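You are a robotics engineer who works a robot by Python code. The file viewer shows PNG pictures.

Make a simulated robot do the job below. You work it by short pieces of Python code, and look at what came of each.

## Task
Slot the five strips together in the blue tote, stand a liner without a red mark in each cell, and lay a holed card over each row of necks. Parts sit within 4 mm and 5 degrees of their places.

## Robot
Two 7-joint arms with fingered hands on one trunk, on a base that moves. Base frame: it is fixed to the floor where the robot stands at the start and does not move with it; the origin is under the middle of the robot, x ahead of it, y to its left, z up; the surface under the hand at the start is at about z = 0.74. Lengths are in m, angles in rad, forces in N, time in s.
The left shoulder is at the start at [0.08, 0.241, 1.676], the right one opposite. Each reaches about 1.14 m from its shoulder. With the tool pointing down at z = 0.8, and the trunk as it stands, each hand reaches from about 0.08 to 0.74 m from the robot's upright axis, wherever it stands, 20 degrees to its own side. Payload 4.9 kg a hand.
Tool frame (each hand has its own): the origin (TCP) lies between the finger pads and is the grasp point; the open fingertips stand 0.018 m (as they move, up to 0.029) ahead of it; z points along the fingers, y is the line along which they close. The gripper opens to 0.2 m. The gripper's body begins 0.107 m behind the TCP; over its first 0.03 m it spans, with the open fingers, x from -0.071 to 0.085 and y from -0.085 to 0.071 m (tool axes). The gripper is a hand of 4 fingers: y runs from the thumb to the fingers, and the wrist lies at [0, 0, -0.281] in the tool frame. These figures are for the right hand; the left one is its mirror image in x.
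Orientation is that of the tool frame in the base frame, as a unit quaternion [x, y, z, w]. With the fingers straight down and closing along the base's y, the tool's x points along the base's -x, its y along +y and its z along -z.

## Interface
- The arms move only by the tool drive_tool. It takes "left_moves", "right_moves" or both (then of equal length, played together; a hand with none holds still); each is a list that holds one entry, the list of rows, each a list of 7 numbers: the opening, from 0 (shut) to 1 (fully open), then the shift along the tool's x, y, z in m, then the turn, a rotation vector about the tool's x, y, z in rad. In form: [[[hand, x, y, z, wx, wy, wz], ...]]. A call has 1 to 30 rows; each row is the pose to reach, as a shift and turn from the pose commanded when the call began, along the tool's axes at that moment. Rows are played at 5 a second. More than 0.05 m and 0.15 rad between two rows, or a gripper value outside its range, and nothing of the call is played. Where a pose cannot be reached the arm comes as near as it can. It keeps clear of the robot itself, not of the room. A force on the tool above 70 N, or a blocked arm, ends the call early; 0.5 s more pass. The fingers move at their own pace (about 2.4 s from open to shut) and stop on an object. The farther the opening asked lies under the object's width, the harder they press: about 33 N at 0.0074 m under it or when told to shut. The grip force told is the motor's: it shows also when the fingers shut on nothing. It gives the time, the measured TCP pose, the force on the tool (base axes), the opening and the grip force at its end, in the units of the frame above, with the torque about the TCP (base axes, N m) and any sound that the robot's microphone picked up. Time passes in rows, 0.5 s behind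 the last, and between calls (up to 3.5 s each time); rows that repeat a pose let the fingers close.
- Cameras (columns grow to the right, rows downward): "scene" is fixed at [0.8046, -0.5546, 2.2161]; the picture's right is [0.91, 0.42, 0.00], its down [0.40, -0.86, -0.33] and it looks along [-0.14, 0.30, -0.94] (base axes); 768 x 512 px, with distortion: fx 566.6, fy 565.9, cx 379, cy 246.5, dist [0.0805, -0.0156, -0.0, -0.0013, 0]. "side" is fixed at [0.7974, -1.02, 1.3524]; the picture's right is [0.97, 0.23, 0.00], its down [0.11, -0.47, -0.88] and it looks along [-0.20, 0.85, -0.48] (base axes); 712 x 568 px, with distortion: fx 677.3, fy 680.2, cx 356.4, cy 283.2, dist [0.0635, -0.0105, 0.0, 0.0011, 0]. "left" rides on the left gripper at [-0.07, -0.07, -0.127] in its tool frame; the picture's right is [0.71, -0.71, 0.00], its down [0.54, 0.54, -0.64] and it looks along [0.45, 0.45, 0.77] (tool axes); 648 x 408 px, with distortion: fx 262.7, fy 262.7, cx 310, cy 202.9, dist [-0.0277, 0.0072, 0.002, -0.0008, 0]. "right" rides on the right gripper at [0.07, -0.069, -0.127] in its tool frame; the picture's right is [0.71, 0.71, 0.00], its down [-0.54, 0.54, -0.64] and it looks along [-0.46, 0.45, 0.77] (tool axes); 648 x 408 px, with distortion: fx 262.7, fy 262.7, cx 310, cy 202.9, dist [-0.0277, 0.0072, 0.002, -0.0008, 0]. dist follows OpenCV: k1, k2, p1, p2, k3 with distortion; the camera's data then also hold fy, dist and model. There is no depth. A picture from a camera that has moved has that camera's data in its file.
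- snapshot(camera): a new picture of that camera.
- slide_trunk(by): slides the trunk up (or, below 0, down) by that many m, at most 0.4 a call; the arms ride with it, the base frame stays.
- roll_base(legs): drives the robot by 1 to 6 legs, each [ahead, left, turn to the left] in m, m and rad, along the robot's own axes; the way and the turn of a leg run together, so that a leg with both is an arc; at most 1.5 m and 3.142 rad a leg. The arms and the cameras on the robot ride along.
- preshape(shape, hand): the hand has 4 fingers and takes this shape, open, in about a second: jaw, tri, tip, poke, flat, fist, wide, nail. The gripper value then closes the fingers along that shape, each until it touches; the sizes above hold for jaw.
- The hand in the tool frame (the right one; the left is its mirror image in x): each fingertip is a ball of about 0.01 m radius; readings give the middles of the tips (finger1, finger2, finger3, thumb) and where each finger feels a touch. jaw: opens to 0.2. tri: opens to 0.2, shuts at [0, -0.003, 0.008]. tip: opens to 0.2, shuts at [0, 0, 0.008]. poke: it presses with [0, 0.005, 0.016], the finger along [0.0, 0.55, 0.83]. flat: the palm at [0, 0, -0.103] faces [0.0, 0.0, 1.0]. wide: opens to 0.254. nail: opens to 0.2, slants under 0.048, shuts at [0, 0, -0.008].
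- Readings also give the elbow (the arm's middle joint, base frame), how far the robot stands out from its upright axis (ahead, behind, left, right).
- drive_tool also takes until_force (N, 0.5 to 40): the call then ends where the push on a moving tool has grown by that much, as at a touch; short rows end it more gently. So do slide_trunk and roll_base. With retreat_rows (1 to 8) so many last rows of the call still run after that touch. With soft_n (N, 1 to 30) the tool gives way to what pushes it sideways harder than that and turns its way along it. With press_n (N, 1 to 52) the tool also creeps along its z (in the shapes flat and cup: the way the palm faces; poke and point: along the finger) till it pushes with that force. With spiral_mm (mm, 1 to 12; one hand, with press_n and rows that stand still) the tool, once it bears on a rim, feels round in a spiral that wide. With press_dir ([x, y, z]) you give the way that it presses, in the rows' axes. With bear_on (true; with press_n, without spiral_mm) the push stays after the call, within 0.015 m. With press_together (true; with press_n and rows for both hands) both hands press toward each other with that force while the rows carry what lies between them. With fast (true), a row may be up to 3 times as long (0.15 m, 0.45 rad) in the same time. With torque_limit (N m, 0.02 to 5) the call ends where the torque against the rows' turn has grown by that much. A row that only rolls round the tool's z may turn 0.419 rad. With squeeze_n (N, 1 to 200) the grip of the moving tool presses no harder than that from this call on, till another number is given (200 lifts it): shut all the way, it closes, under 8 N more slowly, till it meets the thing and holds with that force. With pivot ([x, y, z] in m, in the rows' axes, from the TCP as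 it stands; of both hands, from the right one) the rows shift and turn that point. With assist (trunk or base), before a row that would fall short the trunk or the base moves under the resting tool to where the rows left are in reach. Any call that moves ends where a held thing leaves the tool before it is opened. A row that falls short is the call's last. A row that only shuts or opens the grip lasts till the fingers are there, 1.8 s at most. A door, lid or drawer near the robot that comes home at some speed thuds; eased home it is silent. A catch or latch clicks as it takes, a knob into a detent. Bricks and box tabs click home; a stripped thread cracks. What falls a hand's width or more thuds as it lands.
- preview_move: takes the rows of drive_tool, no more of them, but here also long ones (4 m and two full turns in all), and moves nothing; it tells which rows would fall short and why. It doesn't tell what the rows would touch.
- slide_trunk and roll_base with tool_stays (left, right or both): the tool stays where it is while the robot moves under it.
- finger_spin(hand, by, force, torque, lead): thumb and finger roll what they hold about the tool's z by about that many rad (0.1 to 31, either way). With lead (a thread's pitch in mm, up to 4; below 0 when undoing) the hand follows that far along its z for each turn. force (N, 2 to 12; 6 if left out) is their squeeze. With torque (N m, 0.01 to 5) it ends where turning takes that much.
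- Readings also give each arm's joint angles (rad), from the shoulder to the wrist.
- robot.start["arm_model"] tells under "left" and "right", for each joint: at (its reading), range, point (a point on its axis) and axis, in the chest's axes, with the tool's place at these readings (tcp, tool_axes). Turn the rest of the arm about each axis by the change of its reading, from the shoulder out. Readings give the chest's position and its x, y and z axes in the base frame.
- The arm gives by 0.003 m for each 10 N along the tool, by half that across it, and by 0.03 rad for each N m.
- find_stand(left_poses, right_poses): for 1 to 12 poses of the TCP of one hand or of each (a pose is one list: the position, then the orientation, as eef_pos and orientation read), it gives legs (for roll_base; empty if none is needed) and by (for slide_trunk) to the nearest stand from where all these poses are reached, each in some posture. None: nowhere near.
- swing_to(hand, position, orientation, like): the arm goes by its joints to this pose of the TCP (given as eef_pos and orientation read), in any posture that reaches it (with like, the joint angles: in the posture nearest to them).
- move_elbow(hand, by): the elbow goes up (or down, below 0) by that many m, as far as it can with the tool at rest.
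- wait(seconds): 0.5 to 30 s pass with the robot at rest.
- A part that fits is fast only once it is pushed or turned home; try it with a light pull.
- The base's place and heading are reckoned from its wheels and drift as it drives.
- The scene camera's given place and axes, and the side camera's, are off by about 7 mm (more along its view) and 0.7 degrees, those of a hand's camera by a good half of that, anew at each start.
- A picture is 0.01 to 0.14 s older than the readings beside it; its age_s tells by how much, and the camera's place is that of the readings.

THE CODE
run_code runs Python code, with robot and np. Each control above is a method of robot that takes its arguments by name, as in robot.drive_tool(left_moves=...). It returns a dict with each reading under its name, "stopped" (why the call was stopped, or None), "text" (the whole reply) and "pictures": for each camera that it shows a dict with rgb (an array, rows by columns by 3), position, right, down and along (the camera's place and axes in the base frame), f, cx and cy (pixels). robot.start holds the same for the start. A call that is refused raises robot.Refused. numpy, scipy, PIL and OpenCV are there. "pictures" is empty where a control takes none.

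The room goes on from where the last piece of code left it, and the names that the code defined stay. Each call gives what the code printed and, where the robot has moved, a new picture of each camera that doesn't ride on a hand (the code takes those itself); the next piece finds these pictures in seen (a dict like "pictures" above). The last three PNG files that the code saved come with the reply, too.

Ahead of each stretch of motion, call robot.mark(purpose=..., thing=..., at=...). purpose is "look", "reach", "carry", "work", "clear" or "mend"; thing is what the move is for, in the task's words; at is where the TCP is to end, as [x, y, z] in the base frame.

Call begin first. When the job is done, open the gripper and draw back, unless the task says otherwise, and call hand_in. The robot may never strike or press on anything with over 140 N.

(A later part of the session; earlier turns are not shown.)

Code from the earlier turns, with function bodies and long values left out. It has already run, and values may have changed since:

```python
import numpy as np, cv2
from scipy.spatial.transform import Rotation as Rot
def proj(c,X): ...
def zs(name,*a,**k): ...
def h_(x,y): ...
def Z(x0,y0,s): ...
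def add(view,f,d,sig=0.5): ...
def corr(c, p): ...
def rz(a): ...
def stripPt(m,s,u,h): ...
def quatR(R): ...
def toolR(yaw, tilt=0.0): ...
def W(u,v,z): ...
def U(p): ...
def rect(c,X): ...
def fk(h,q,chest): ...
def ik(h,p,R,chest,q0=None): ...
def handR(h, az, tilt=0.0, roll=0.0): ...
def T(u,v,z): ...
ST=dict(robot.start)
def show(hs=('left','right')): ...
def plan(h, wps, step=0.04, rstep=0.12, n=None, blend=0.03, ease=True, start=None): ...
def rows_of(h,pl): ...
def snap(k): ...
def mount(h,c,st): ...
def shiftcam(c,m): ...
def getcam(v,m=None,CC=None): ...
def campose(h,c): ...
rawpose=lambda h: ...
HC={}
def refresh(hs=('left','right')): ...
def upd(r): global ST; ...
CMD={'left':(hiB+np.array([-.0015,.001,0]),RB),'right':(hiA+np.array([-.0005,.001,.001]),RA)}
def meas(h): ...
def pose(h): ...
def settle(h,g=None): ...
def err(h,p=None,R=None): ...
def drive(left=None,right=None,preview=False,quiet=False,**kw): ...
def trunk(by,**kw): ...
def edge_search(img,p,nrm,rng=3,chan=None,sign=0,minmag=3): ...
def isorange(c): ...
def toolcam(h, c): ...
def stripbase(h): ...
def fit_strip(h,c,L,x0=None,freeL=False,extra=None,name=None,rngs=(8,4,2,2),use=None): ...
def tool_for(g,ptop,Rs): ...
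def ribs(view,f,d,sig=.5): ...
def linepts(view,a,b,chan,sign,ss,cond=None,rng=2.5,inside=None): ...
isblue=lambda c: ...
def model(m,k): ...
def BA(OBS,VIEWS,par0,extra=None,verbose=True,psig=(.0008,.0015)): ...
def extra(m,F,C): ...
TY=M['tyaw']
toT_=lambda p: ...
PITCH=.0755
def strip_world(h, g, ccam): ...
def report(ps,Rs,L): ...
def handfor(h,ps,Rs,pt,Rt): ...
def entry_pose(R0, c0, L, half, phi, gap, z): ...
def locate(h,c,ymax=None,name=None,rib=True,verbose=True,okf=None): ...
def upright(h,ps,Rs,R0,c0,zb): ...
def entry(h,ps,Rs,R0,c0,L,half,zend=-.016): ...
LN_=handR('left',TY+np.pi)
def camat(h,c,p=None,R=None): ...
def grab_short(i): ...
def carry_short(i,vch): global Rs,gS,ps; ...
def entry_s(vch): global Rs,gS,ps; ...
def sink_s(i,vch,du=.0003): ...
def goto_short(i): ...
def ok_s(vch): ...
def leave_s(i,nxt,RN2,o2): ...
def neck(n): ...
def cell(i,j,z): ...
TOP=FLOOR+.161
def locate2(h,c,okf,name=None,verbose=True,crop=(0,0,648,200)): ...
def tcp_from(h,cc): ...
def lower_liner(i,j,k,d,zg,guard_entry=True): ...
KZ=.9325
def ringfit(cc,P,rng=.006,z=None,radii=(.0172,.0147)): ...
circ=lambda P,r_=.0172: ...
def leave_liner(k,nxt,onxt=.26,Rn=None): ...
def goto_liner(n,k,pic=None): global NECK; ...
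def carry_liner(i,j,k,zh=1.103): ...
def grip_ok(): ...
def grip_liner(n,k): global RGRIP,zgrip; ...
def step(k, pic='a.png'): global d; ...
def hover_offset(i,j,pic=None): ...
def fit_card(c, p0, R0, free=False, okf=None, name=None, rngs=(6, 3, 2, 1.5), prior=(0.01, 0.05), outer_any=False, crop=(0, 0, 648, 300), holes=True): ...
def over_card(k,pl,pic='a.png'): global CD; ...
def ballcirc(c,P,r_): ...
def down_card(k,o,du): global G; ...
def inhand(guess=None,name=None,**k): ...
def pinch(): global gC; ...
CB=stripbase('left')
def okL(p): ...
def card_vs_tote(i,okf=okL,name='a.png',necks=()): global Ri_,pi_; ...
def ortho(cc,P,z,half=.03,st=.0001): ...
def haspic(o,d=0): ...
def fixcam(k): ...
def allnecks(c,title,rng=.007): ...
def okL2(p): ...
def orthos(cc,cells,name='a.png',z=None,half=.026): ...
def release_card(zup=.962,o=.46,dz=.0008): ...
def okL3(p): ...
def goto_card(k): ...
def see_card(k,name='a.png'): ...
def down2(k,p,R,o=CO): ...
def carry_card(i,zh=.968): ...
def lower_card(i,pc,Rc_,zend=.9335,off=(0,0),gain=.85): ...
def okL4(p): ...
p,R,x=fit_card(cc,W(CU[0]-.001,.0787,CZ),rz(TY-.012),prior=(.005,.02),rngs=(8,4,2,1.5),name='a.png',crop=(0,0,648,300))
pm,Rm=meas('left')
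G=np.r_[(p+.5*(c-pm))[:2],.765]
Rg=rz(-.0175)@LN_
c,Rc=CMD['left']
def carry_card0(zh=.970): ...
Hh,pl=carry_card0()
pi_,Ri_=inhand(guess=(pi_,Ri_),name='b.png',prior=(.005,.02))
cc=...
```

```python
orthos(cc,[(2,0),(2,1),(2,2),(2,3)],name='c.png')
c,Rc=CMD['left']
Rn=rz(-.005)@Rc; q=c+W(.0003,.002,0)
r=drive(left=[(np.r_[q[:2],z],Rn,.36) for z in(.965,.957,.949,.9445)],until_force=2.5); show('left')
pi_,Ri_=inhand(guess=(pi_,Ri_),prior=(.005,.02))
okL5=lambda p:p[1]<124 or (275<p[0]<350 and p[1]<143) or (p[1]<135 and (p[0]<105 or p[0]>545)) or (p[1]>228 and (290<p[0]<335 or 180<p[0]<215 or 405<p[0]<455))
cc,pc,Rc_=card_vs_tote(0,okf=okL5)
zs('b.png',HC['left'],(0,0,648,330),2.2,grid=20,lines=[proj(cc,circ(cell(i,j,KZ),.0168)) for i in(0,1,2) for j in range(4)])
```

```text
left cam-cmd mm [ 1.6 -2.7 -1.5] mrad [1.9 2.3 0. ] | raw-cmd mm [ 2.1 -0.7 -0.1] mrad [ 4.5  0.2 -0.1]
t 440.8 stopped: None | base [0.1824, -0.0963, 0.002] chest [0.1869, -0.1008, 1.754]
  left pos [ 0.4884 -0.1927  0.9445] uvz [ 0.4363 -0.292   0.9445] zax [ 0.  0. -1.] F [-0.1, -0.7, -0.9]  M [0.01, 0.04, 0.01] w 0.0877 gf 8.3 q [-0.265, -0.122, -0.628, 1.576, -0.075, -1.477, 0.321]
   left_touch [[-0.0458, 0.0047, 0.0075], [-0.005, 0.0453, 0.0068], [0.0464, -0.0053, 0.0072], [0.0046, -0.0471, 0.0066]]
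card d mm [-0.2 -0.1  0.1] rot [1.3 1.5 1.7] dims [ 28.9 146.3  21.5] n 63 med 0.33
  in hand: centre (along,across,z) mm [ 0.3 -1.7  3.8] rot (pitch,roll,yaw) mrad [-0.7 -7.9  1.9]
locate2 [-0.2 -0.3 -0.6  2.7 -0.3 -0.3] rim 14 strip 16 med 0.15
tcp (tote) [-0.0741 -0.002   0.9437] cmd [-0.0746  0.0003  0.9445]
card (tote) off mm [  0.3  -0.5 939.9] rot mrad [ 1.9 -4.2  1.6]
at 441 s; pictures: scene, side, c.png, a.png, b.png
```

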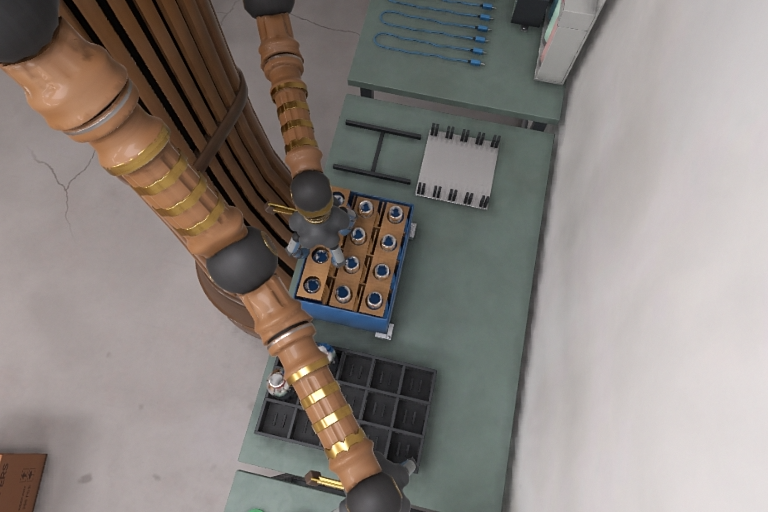

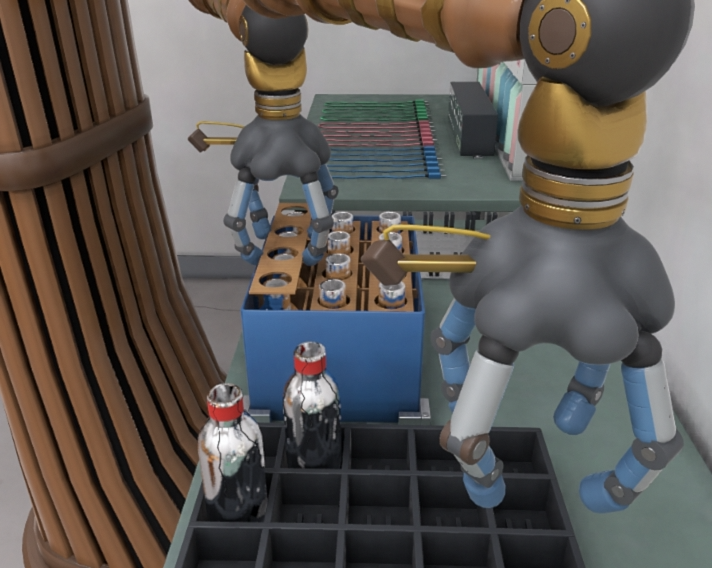

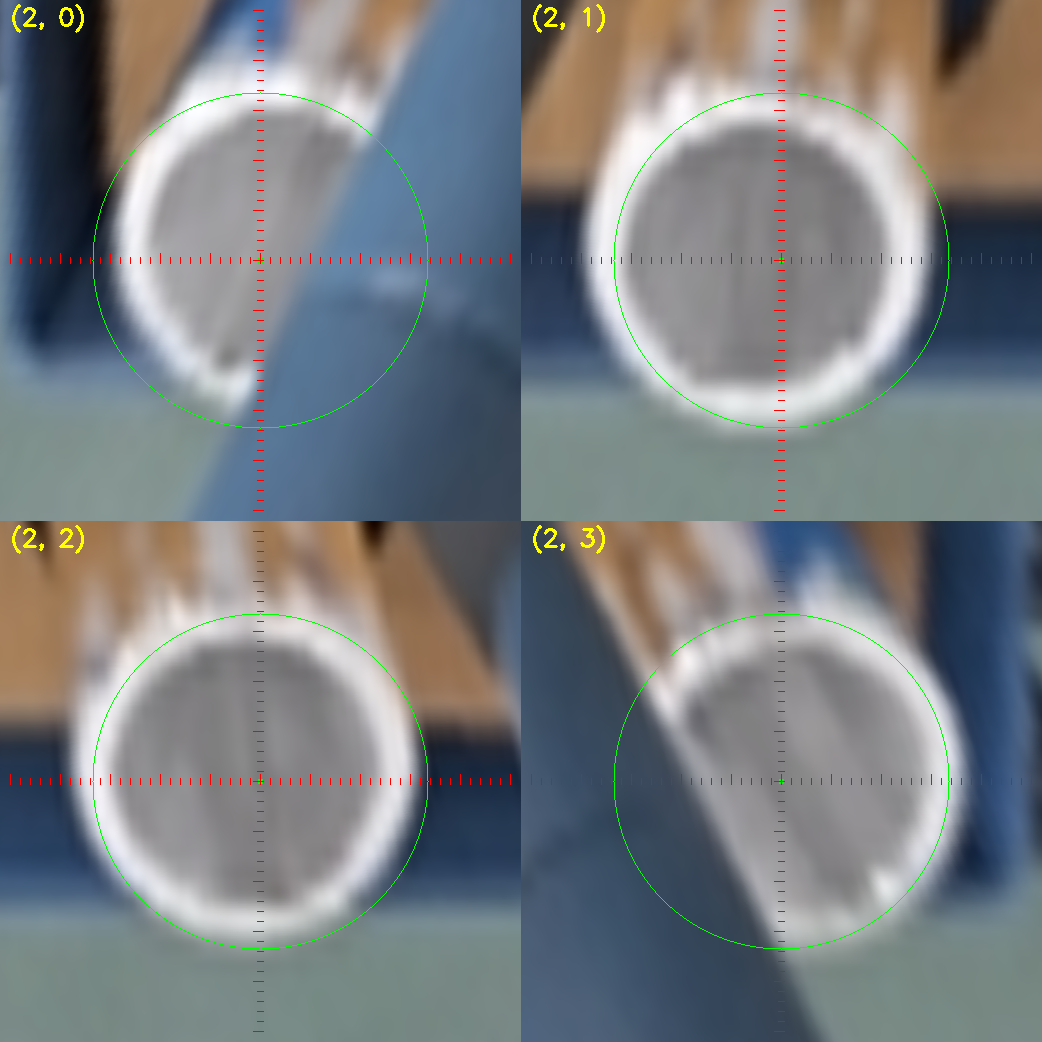

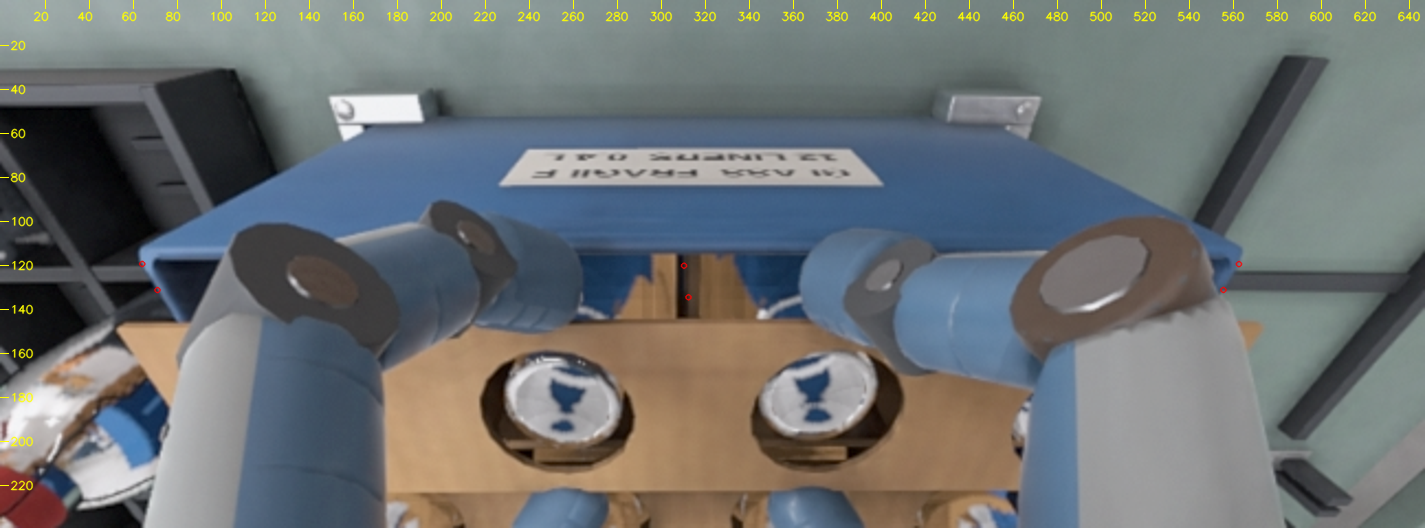

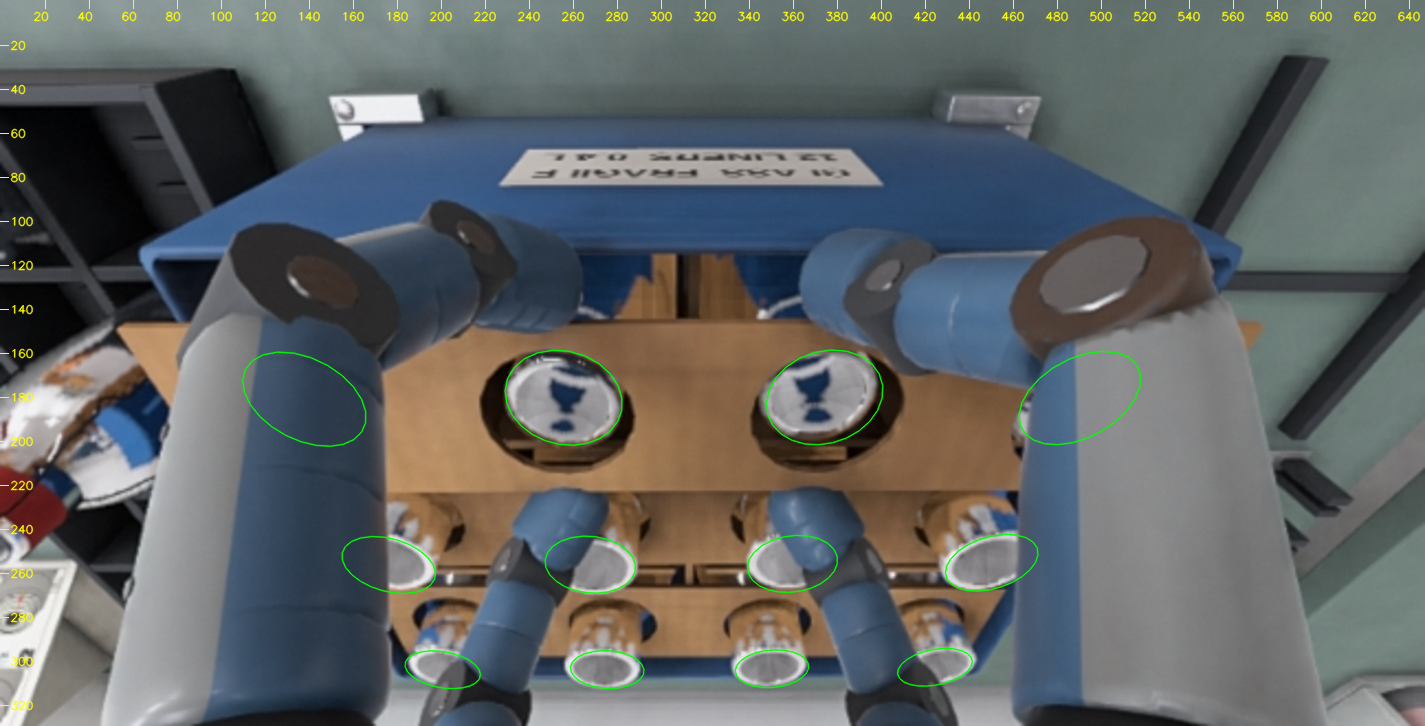

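```python
c,Rc=CMD['left']; q=c+W(-.0005,-.0006,0)
r=drive(left=[(np.r_[q[:2],z],Rc,.36) for z in(.941,.9375,.9345)],until_force=2); show('left')
pi_,Ri_=inhand(guess=(pi_,Ri_),prior=(.005,.02))
cc,pc,Rc_=card_vs_tote(0,okf=okL5,name=None)
zs('b.png',HC['left'],(0,0,648,330),2.2,grid=20)
cD=dict(getcam('SD')); sn=robot.snapshot(camera='side'); cD['rgb']=sn['pictures']['side']['rgb']
zs('a.png',cD,(235,195,435,325),7,grid=10)
```

```text
left cam-cmd mm [ 1.7 -1.  -0.9] mrad [ 2.8  2.4 -1.2] | raw-cmd mm [ 0.3 -1.   0.1] mrad [ 3.5  1.9 -0.1]
t 442.3 stopped: stopped in row 3 (left hand): the force on the tool changed by as much as was asked; the commanded pose now lies on the row's line, as far along as the tool got | base [0.1824, -0.0963, 0.002] chest [0.1868, -0.1008, 1.754]
  left pos [ 0.489  -0.1944  0.9341] uvz [ 0.4366 -0.2938  0.9341] zax [-0.0022  0.003  -1.    ] F [-0.8, -0.1, 2.2]  M [-0.04, 0.03, -0.02] w 0.0877 gf 8.2 q [-0.265, -0.119, -0.628, 1.548, -0.07, -1.452, 0.323]
   left_touch [[-0.0472, 0.0025, 0.0085], [-0.0053, 0.0447, 0.007], [0.0466, -0.0055, 0.0074], [0.0046, -0.047, 0.0072]]
card d mm [-0.  -0.1  0.6] rot [ -0.1 -28.4   0.3] dims [ 28.9 146.3  21.5] n 62 med 0.38
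  in hand: centre (along,across,z) mm [ 0.2 -1.7  3.2] rot (pitch,roll,yaw) mrad [ -0.8 -36.2   2.2]
locate2 [-0.1 -0.2  0.2  1.1 -2.3 -1.3] rim 9 strip 19 med 0.18
tcp (tote) [-0.0746 -0.0019  0.9338] cmd [-0.0744 -0.0014  0.9341]
card (tote) off mm [ -0.1  -0.6 930.6] rot mrad [ -0.  -33.6   0.5]
at 442 s; pictures: scene, side, b.png, a.png
```

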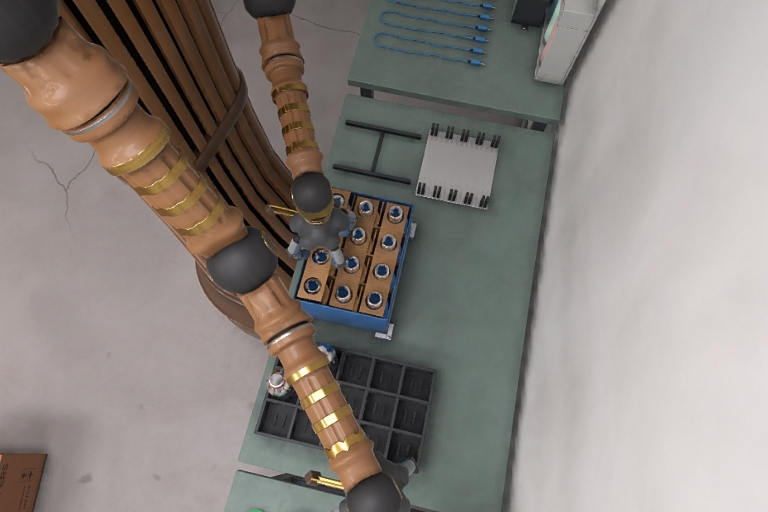

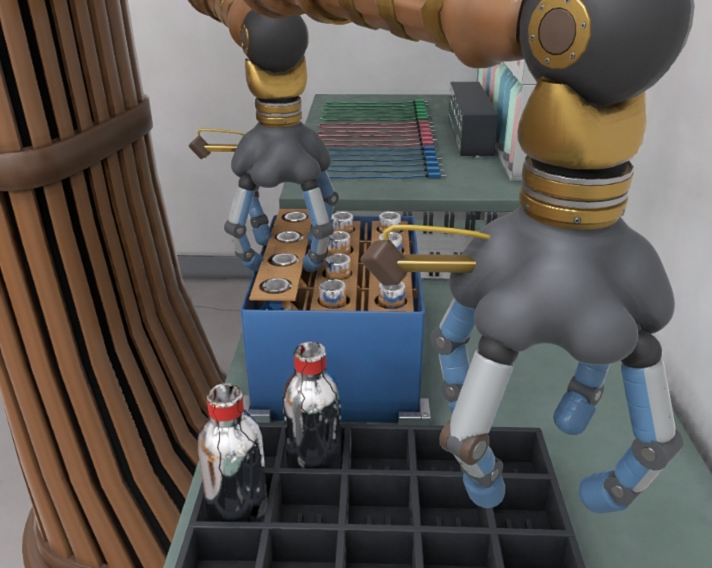

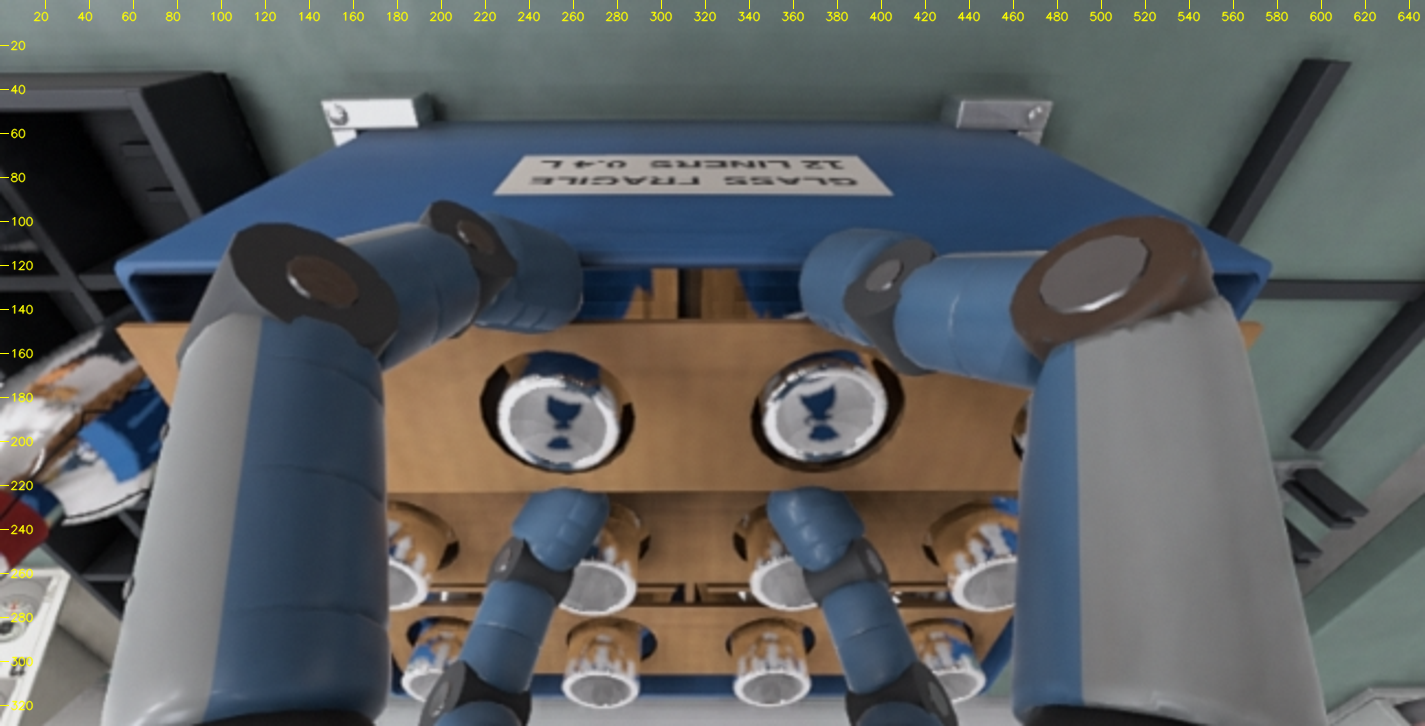

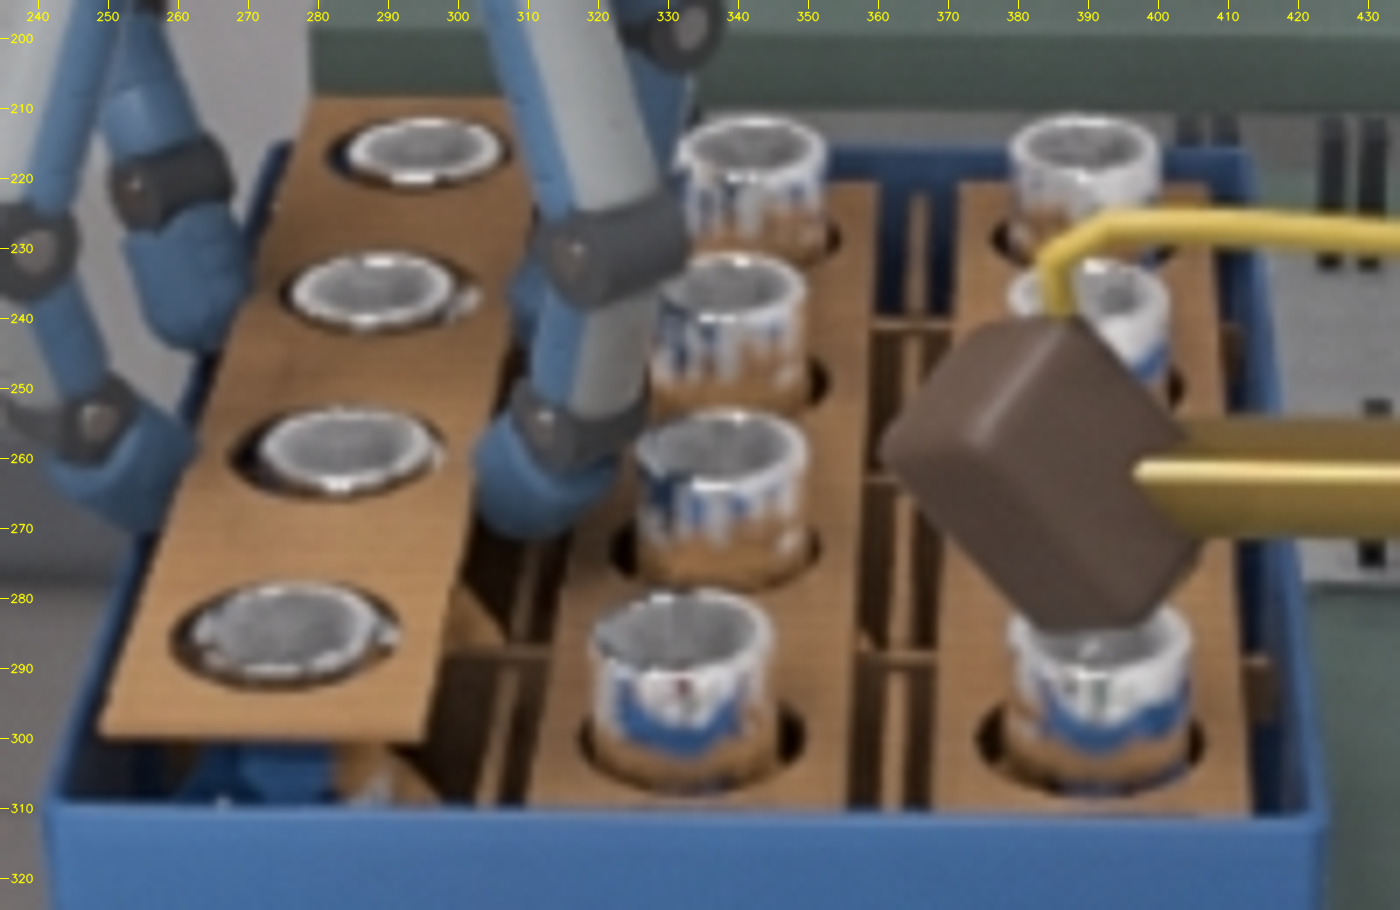

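```python
r=release_card(o=.478,dz=.0008)
cc=locate2('left',HC['left'],okL5)
p,R,x=fit_card(cc,T(-PITCH,0,TOP+.003),rz(TY),name='a.png',prior=(.005,.01),outer_any=True,crop=(0,0,648,330))
print(np.round(toT_(p),4))
cD=dict(getcam('SD')); sn=robot.snapshot(camera='side'); cD['rgb']=sn['pictures']['side']['rgb']
zs('b.png',cD,(235,195,435,325),7,grid=10)
```

```text
t 443.9 stopped: None | base [0.1824, -0.0963, 0.002] chest [0.1868, -0.1007, 1.754]
  left pos [ 0.489  -0.1944  0.9349] uvz [ 0.4366 -0.2938  0.9349] zax [-0.0022  0.003  -1.    ] F [0.1, 0.0, 1.3] [-0.11, 0.26, 0.71] M [-0.01, 0.02, -0.02] w 0.0944 gf 0.0 q [-0.265, -0.12, -0.628, 1.552, -0.073, -1.454, 0.323]
   left_touch [[-0.0567, 0.002, 0.0196], None, None, None]
[[-0.0563, -0.0002, 0.0082], [0.0, 0.0565, 0.0083], [0.0572, -0.0003, 0.0078], [-0.0002, -0.0567, 0.0085]] []
locate2 [-0.1 -0.2 -0.5  1.8 -0.6 -0.3] rim 11 strip 16 med 0.17
card d mm [0.1 0.8 0.5] rot [-2.4 24.7 -0.3] dims [ 28.9 146.3  21.9] n 65 med 0.15
[-0.0754  0.0008  0.9094]
at 444 s; pictures: scene, side, a.png, b.png
```

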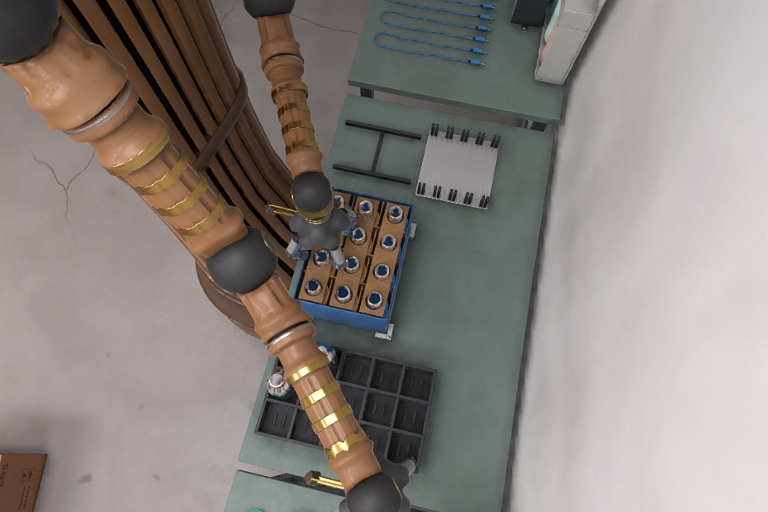

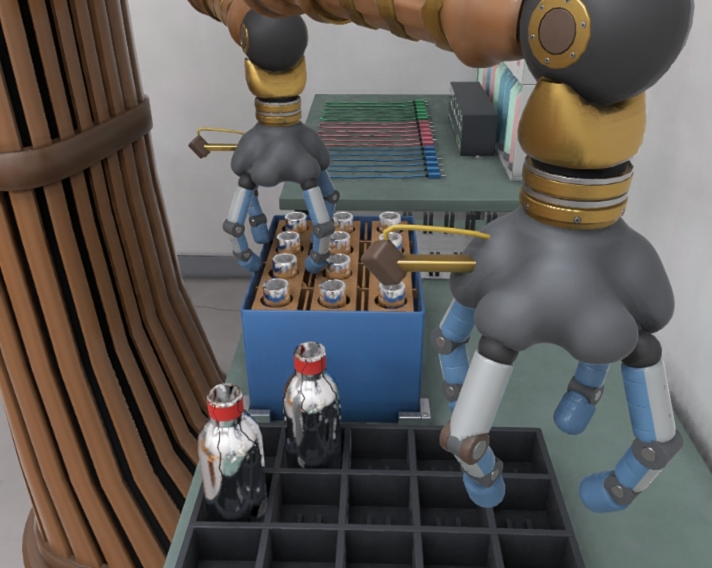

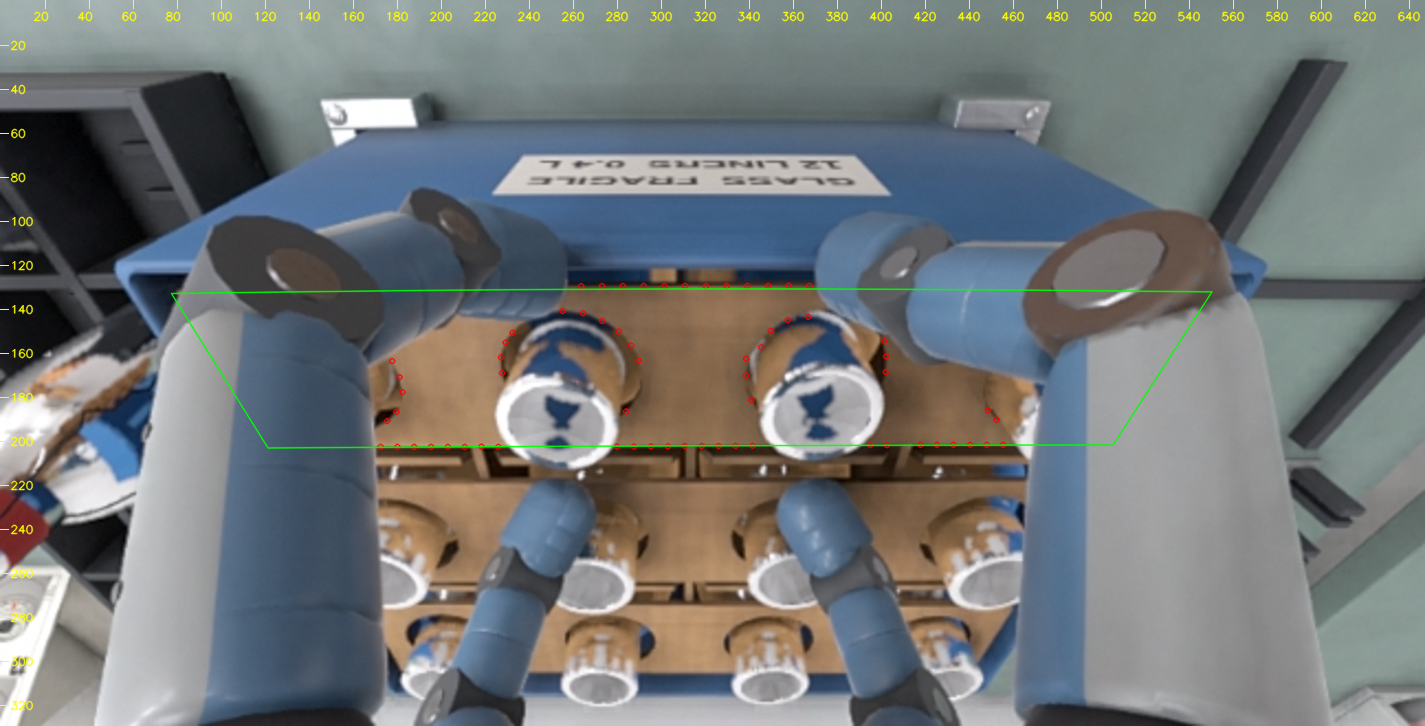

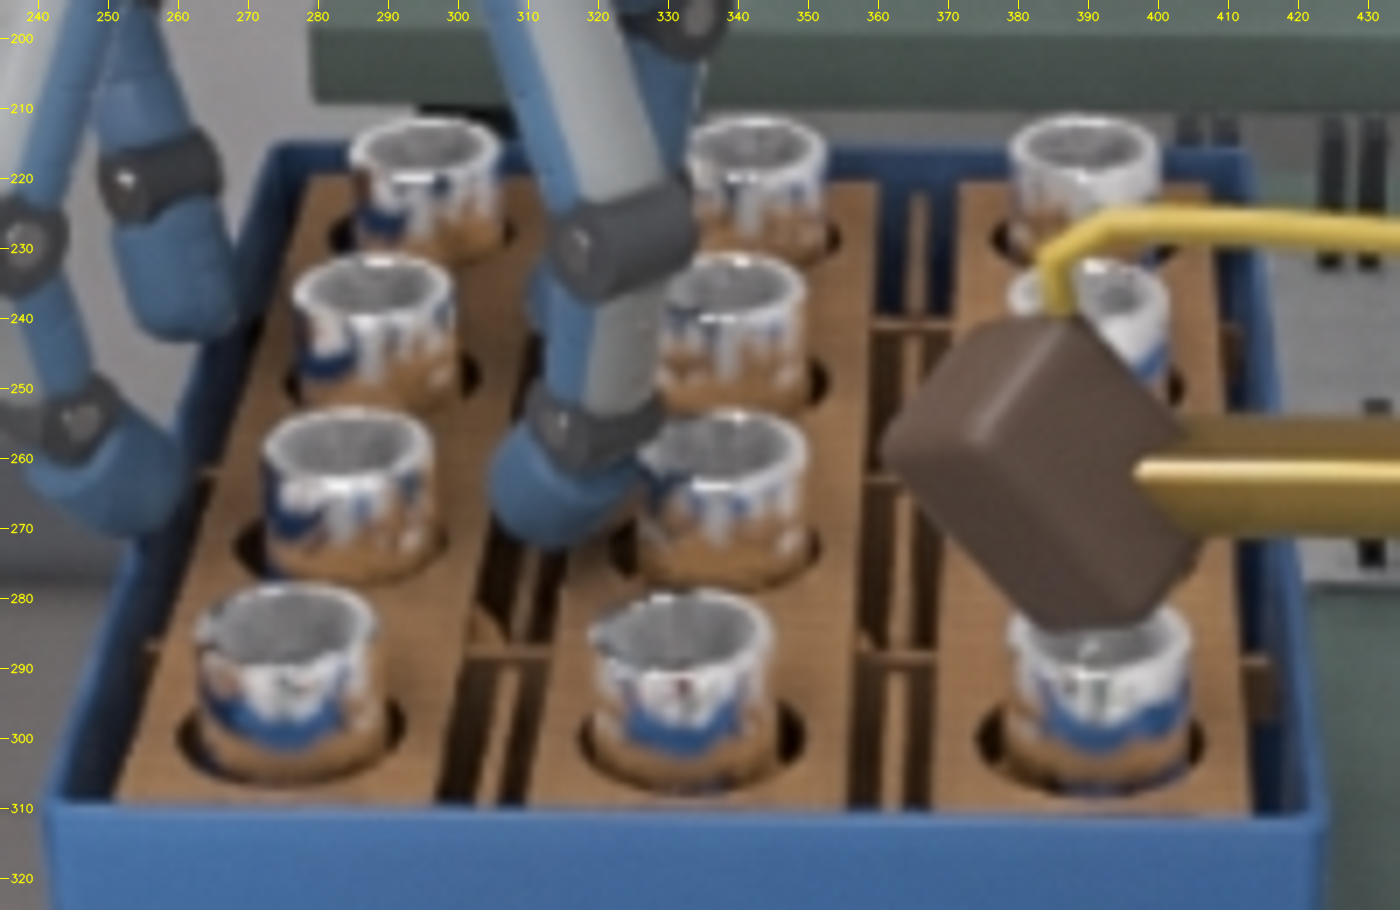

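```python
c,Rc=CMD['left']; cu=U(c); P=W(.50,.03,1.06)
robot.mark(purpose='clear',thing='holed card',at=list(map(float,P)))
pl=[(c+[0,0,.006],Rc,.478),(c+[0,0,.020],Rc,.478)]
pl+=plan('left',[(W(cu[0]+.005,cu[1]+.005,1.0),LN_,.478),(W(.48,-.15,1.05),LN_,.7),(P,LN_,.8)],step=.042,blend=.025,start=pl[-1][:2])
t=drive(left=pl,preview=True); print(t[:40]); assert 'every row is in reach' in t
r=drive(left=pl); show('left'); show('right'); print(r['text'][-600:])
cD=dict(getcam('SD')); cD['rgb']=robot.snapshot(camera='side')['pictures']['side']['rgb']
cS=dict(getcam('SC')); cS['rgb']=robot.snapshot(camera='scene')['pictures']['scene']['rgb']
def outl(c,i,z=TOP+.003): return proj(c,[T((i-1)*PITCH+a*.029,b*.1465,z) for a,b in((-1,-1),(1,-1),(1,1),(-1,1),(-1,-1))])
zs('a.png',cD,(235,195,435,325),7,grid=10,lines=[proj(cD,circ(cell(i,j,KZ),.0168)) for i in range(3) for j in range(4)]+[outl(cD,i) for i in range(3)])
zs('b.png',cS,(290,180,420,330),7,grid=10,lines=[proj(cS,circ(cell(i,j,KZ),.0168)) for i in range(3) for j in range(4)]+[outl(cS,i) for i in range(3)])
zs('c.png',HC['left'],(0,0,648,408),2,grid=20)
```

```text
every row is in reach
left fingertips at
left cam-cmd mm [-4.7 -0.2 -4.1] mrad [-1.1 -3.3  4.5] | raw-cmd mm [-4.8  1.  -1.9] mrad [-2.6 -3.7  4. ]
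t 447.1 stopped: None | base [0.1824, -0.0963, 0.002] chest [0.1854, -0.0988, 1.7536]
  left pos [0.4822 0.1355 1.06  ] uvz [0.5  0.03 1.06] zax [ 0.  0. -1.] F [-0.8, -0.3, 0.0]  M [-0.02, -0.02, -0.02] w 0.1577 gf 0.0 q [-0.147, -0.56, 0.061, 2.194, 0.035, -1.63, -0.473]
t 447.1 stopped: None | base [0.1824, -0.0963, 0.002] chest [0.1854, -0.0988, 1.7536]
  right pos [ 0.8322 -0.6276  1.02  ] uvz [ 0.68 -0.79  1.02] zax [ 0.  0. -1.] F [0.8, 0.2, 0.1]  M [0.03, -0.04, 0.01] w 0.0794 gf 0.0 q [0.185, 0.469, 0.497, 1.077, -0.22, -1.501, -1.613]
th: 0.0794
right_grip_force: 0.0
right_shape: jaw
right_fingertips: [[0.0485, 0.0006, 0.0089], [0.0, 0.0486, 0.0084], [-0.0495, 0.0, 0.0085], [-0.0001, -0.0489, 0.0081]]
right_joint angles: [0.185, 0.469, 0.497, 1.077, -0.22, -1.501, -1.613]
right_elbow: [0.492, -0.3995, 1.3691]
left joints allow a turn about the tool's z of: [3.84, -0.873]
trunk travel left (down, up): [-0.772, 0.068]
robot x, y, heading: [0.1824, -0.0963, 0.002]
stands out: [0.734, 0.3, 0.332, 0.623]
chest position: [0.1854, -0.0988, 1.7536]
chest axes: [[1.0, 0.0034, -0.0024], [-0.0034, 1.0, 0.0008], [0.0024, -0.0008, 1.0]]
at 447 s; pictures: scene, side, a.png, b.png, c.png
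```

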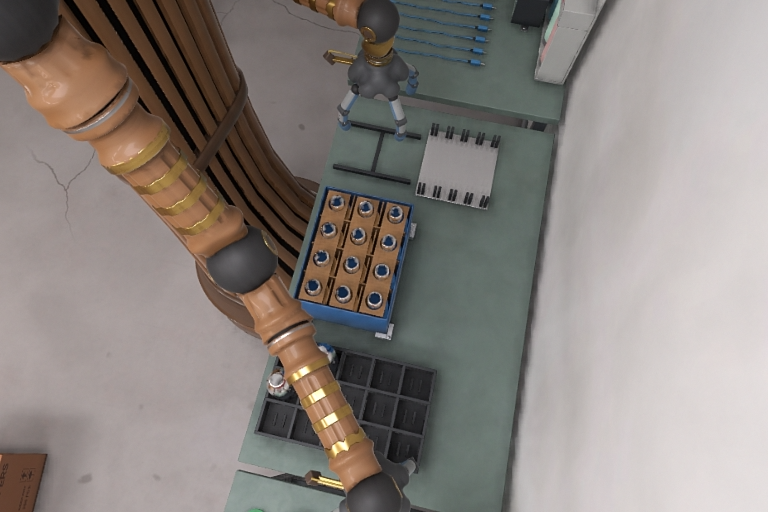

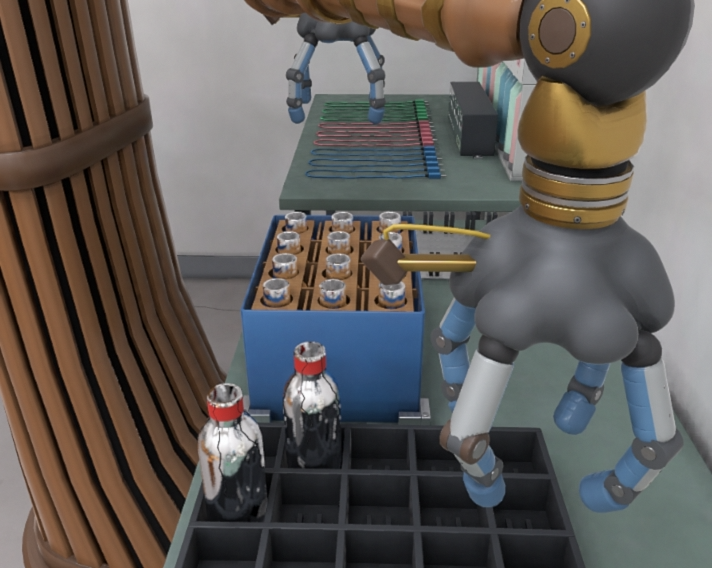

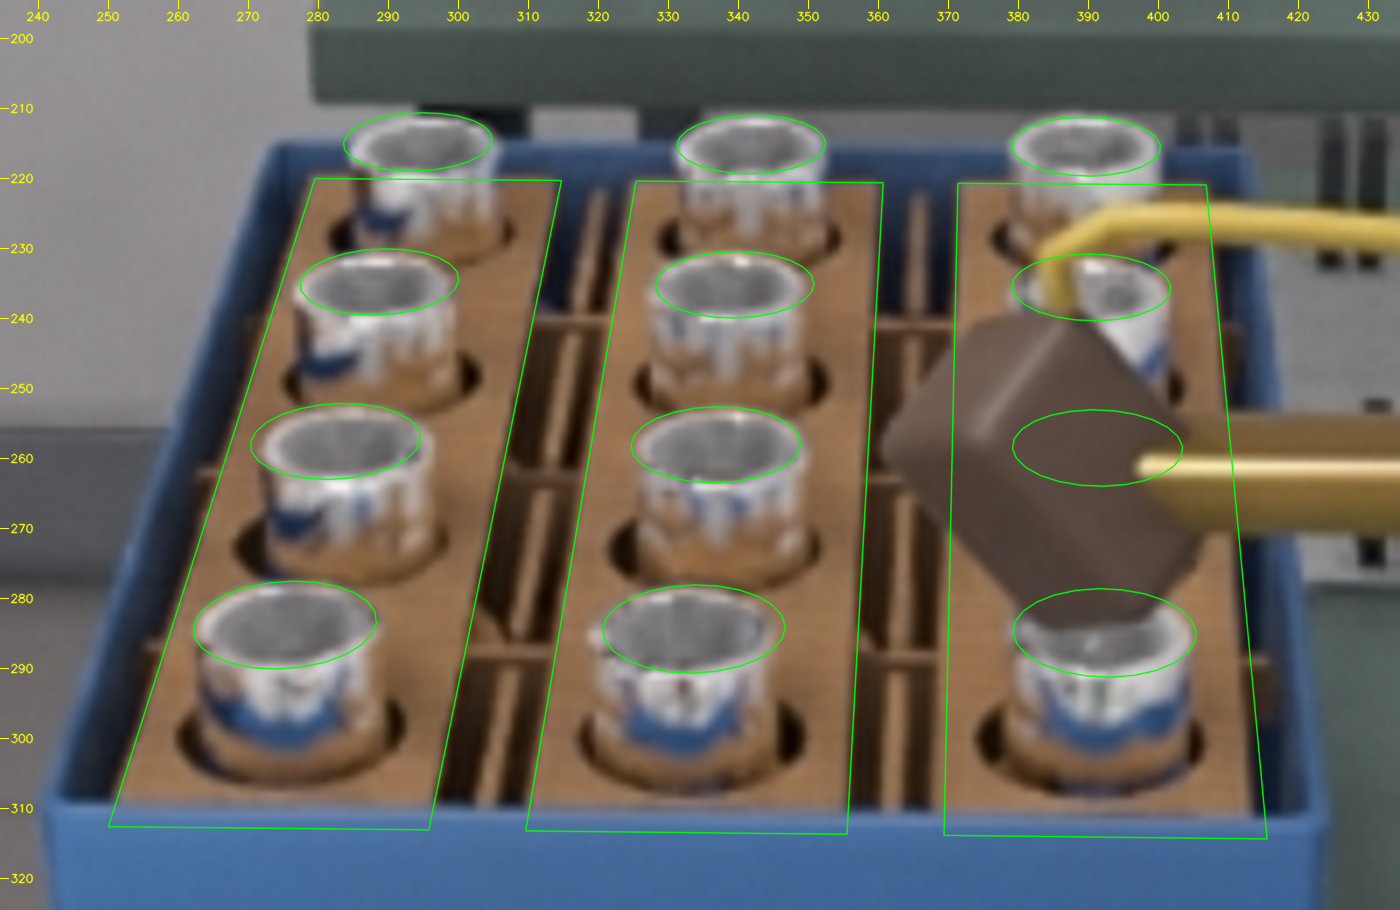

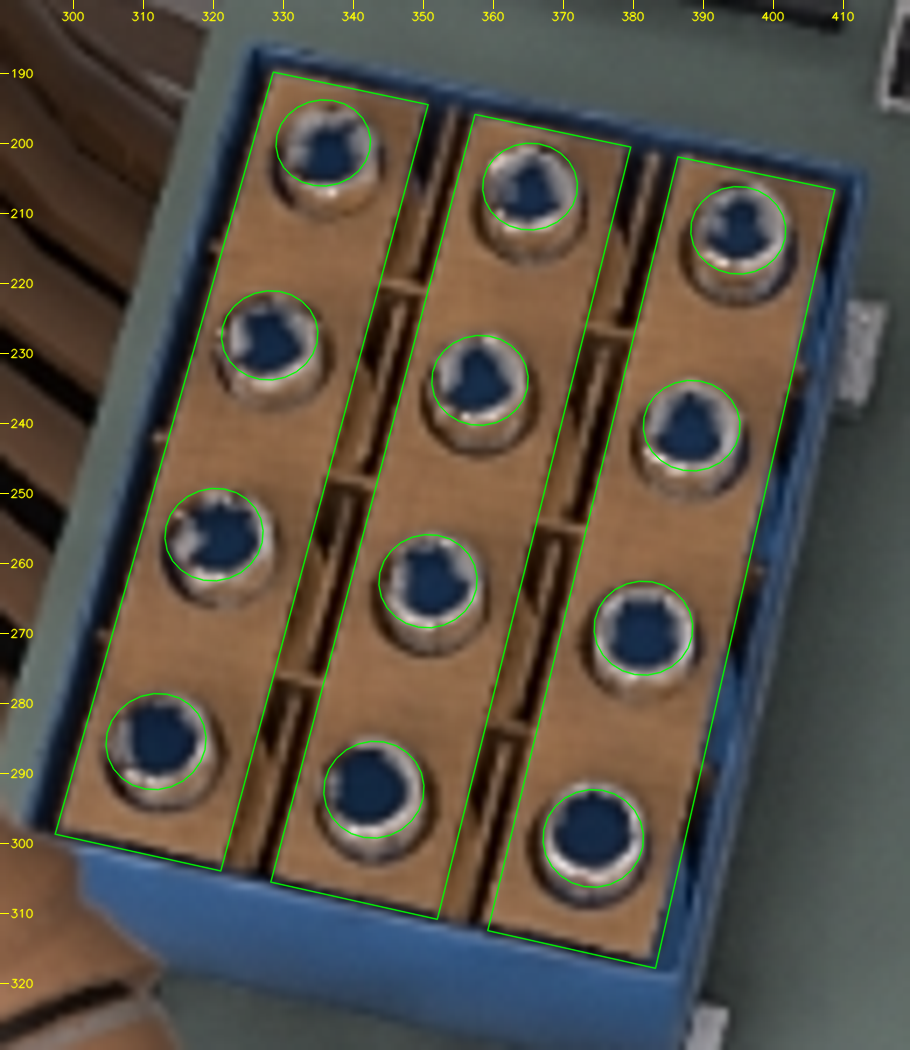

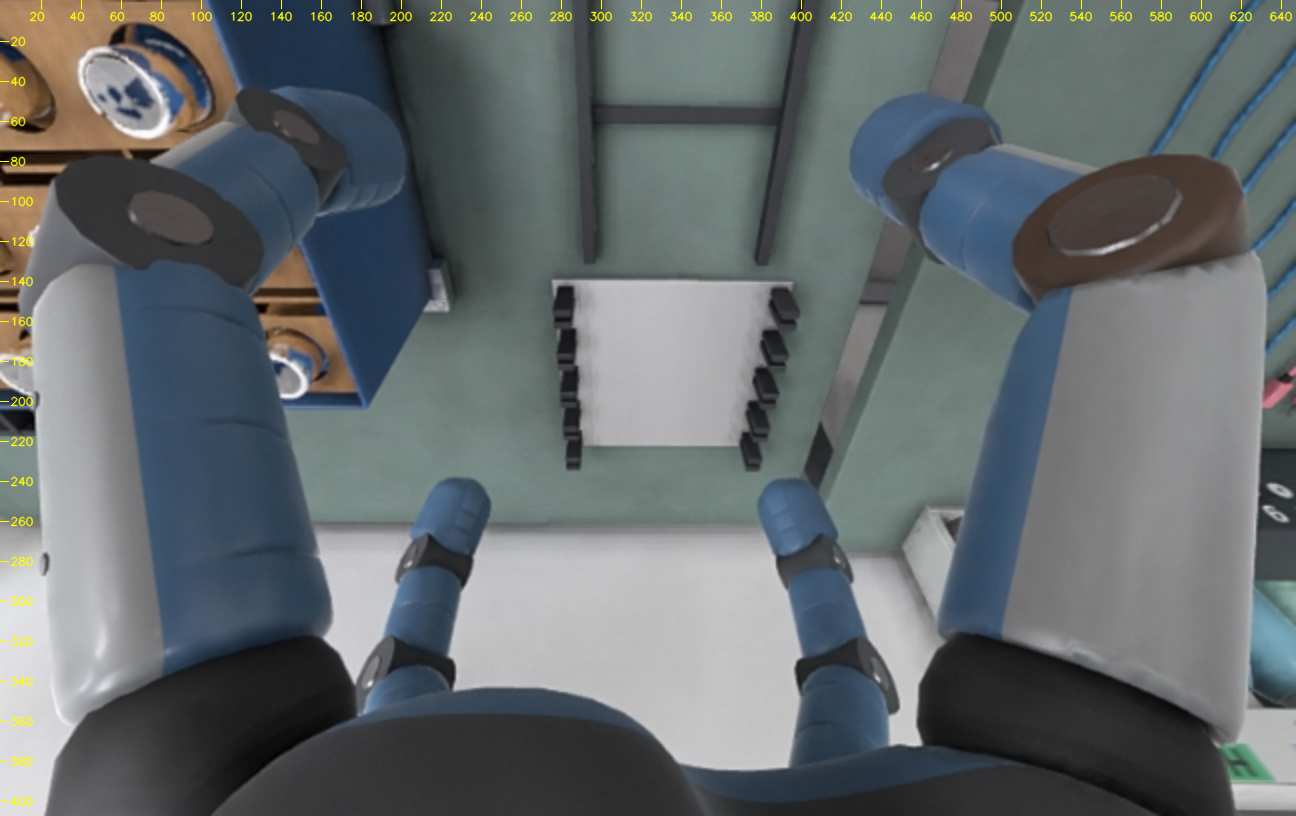

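Request:
hand_in()

```text
Handed in.
```

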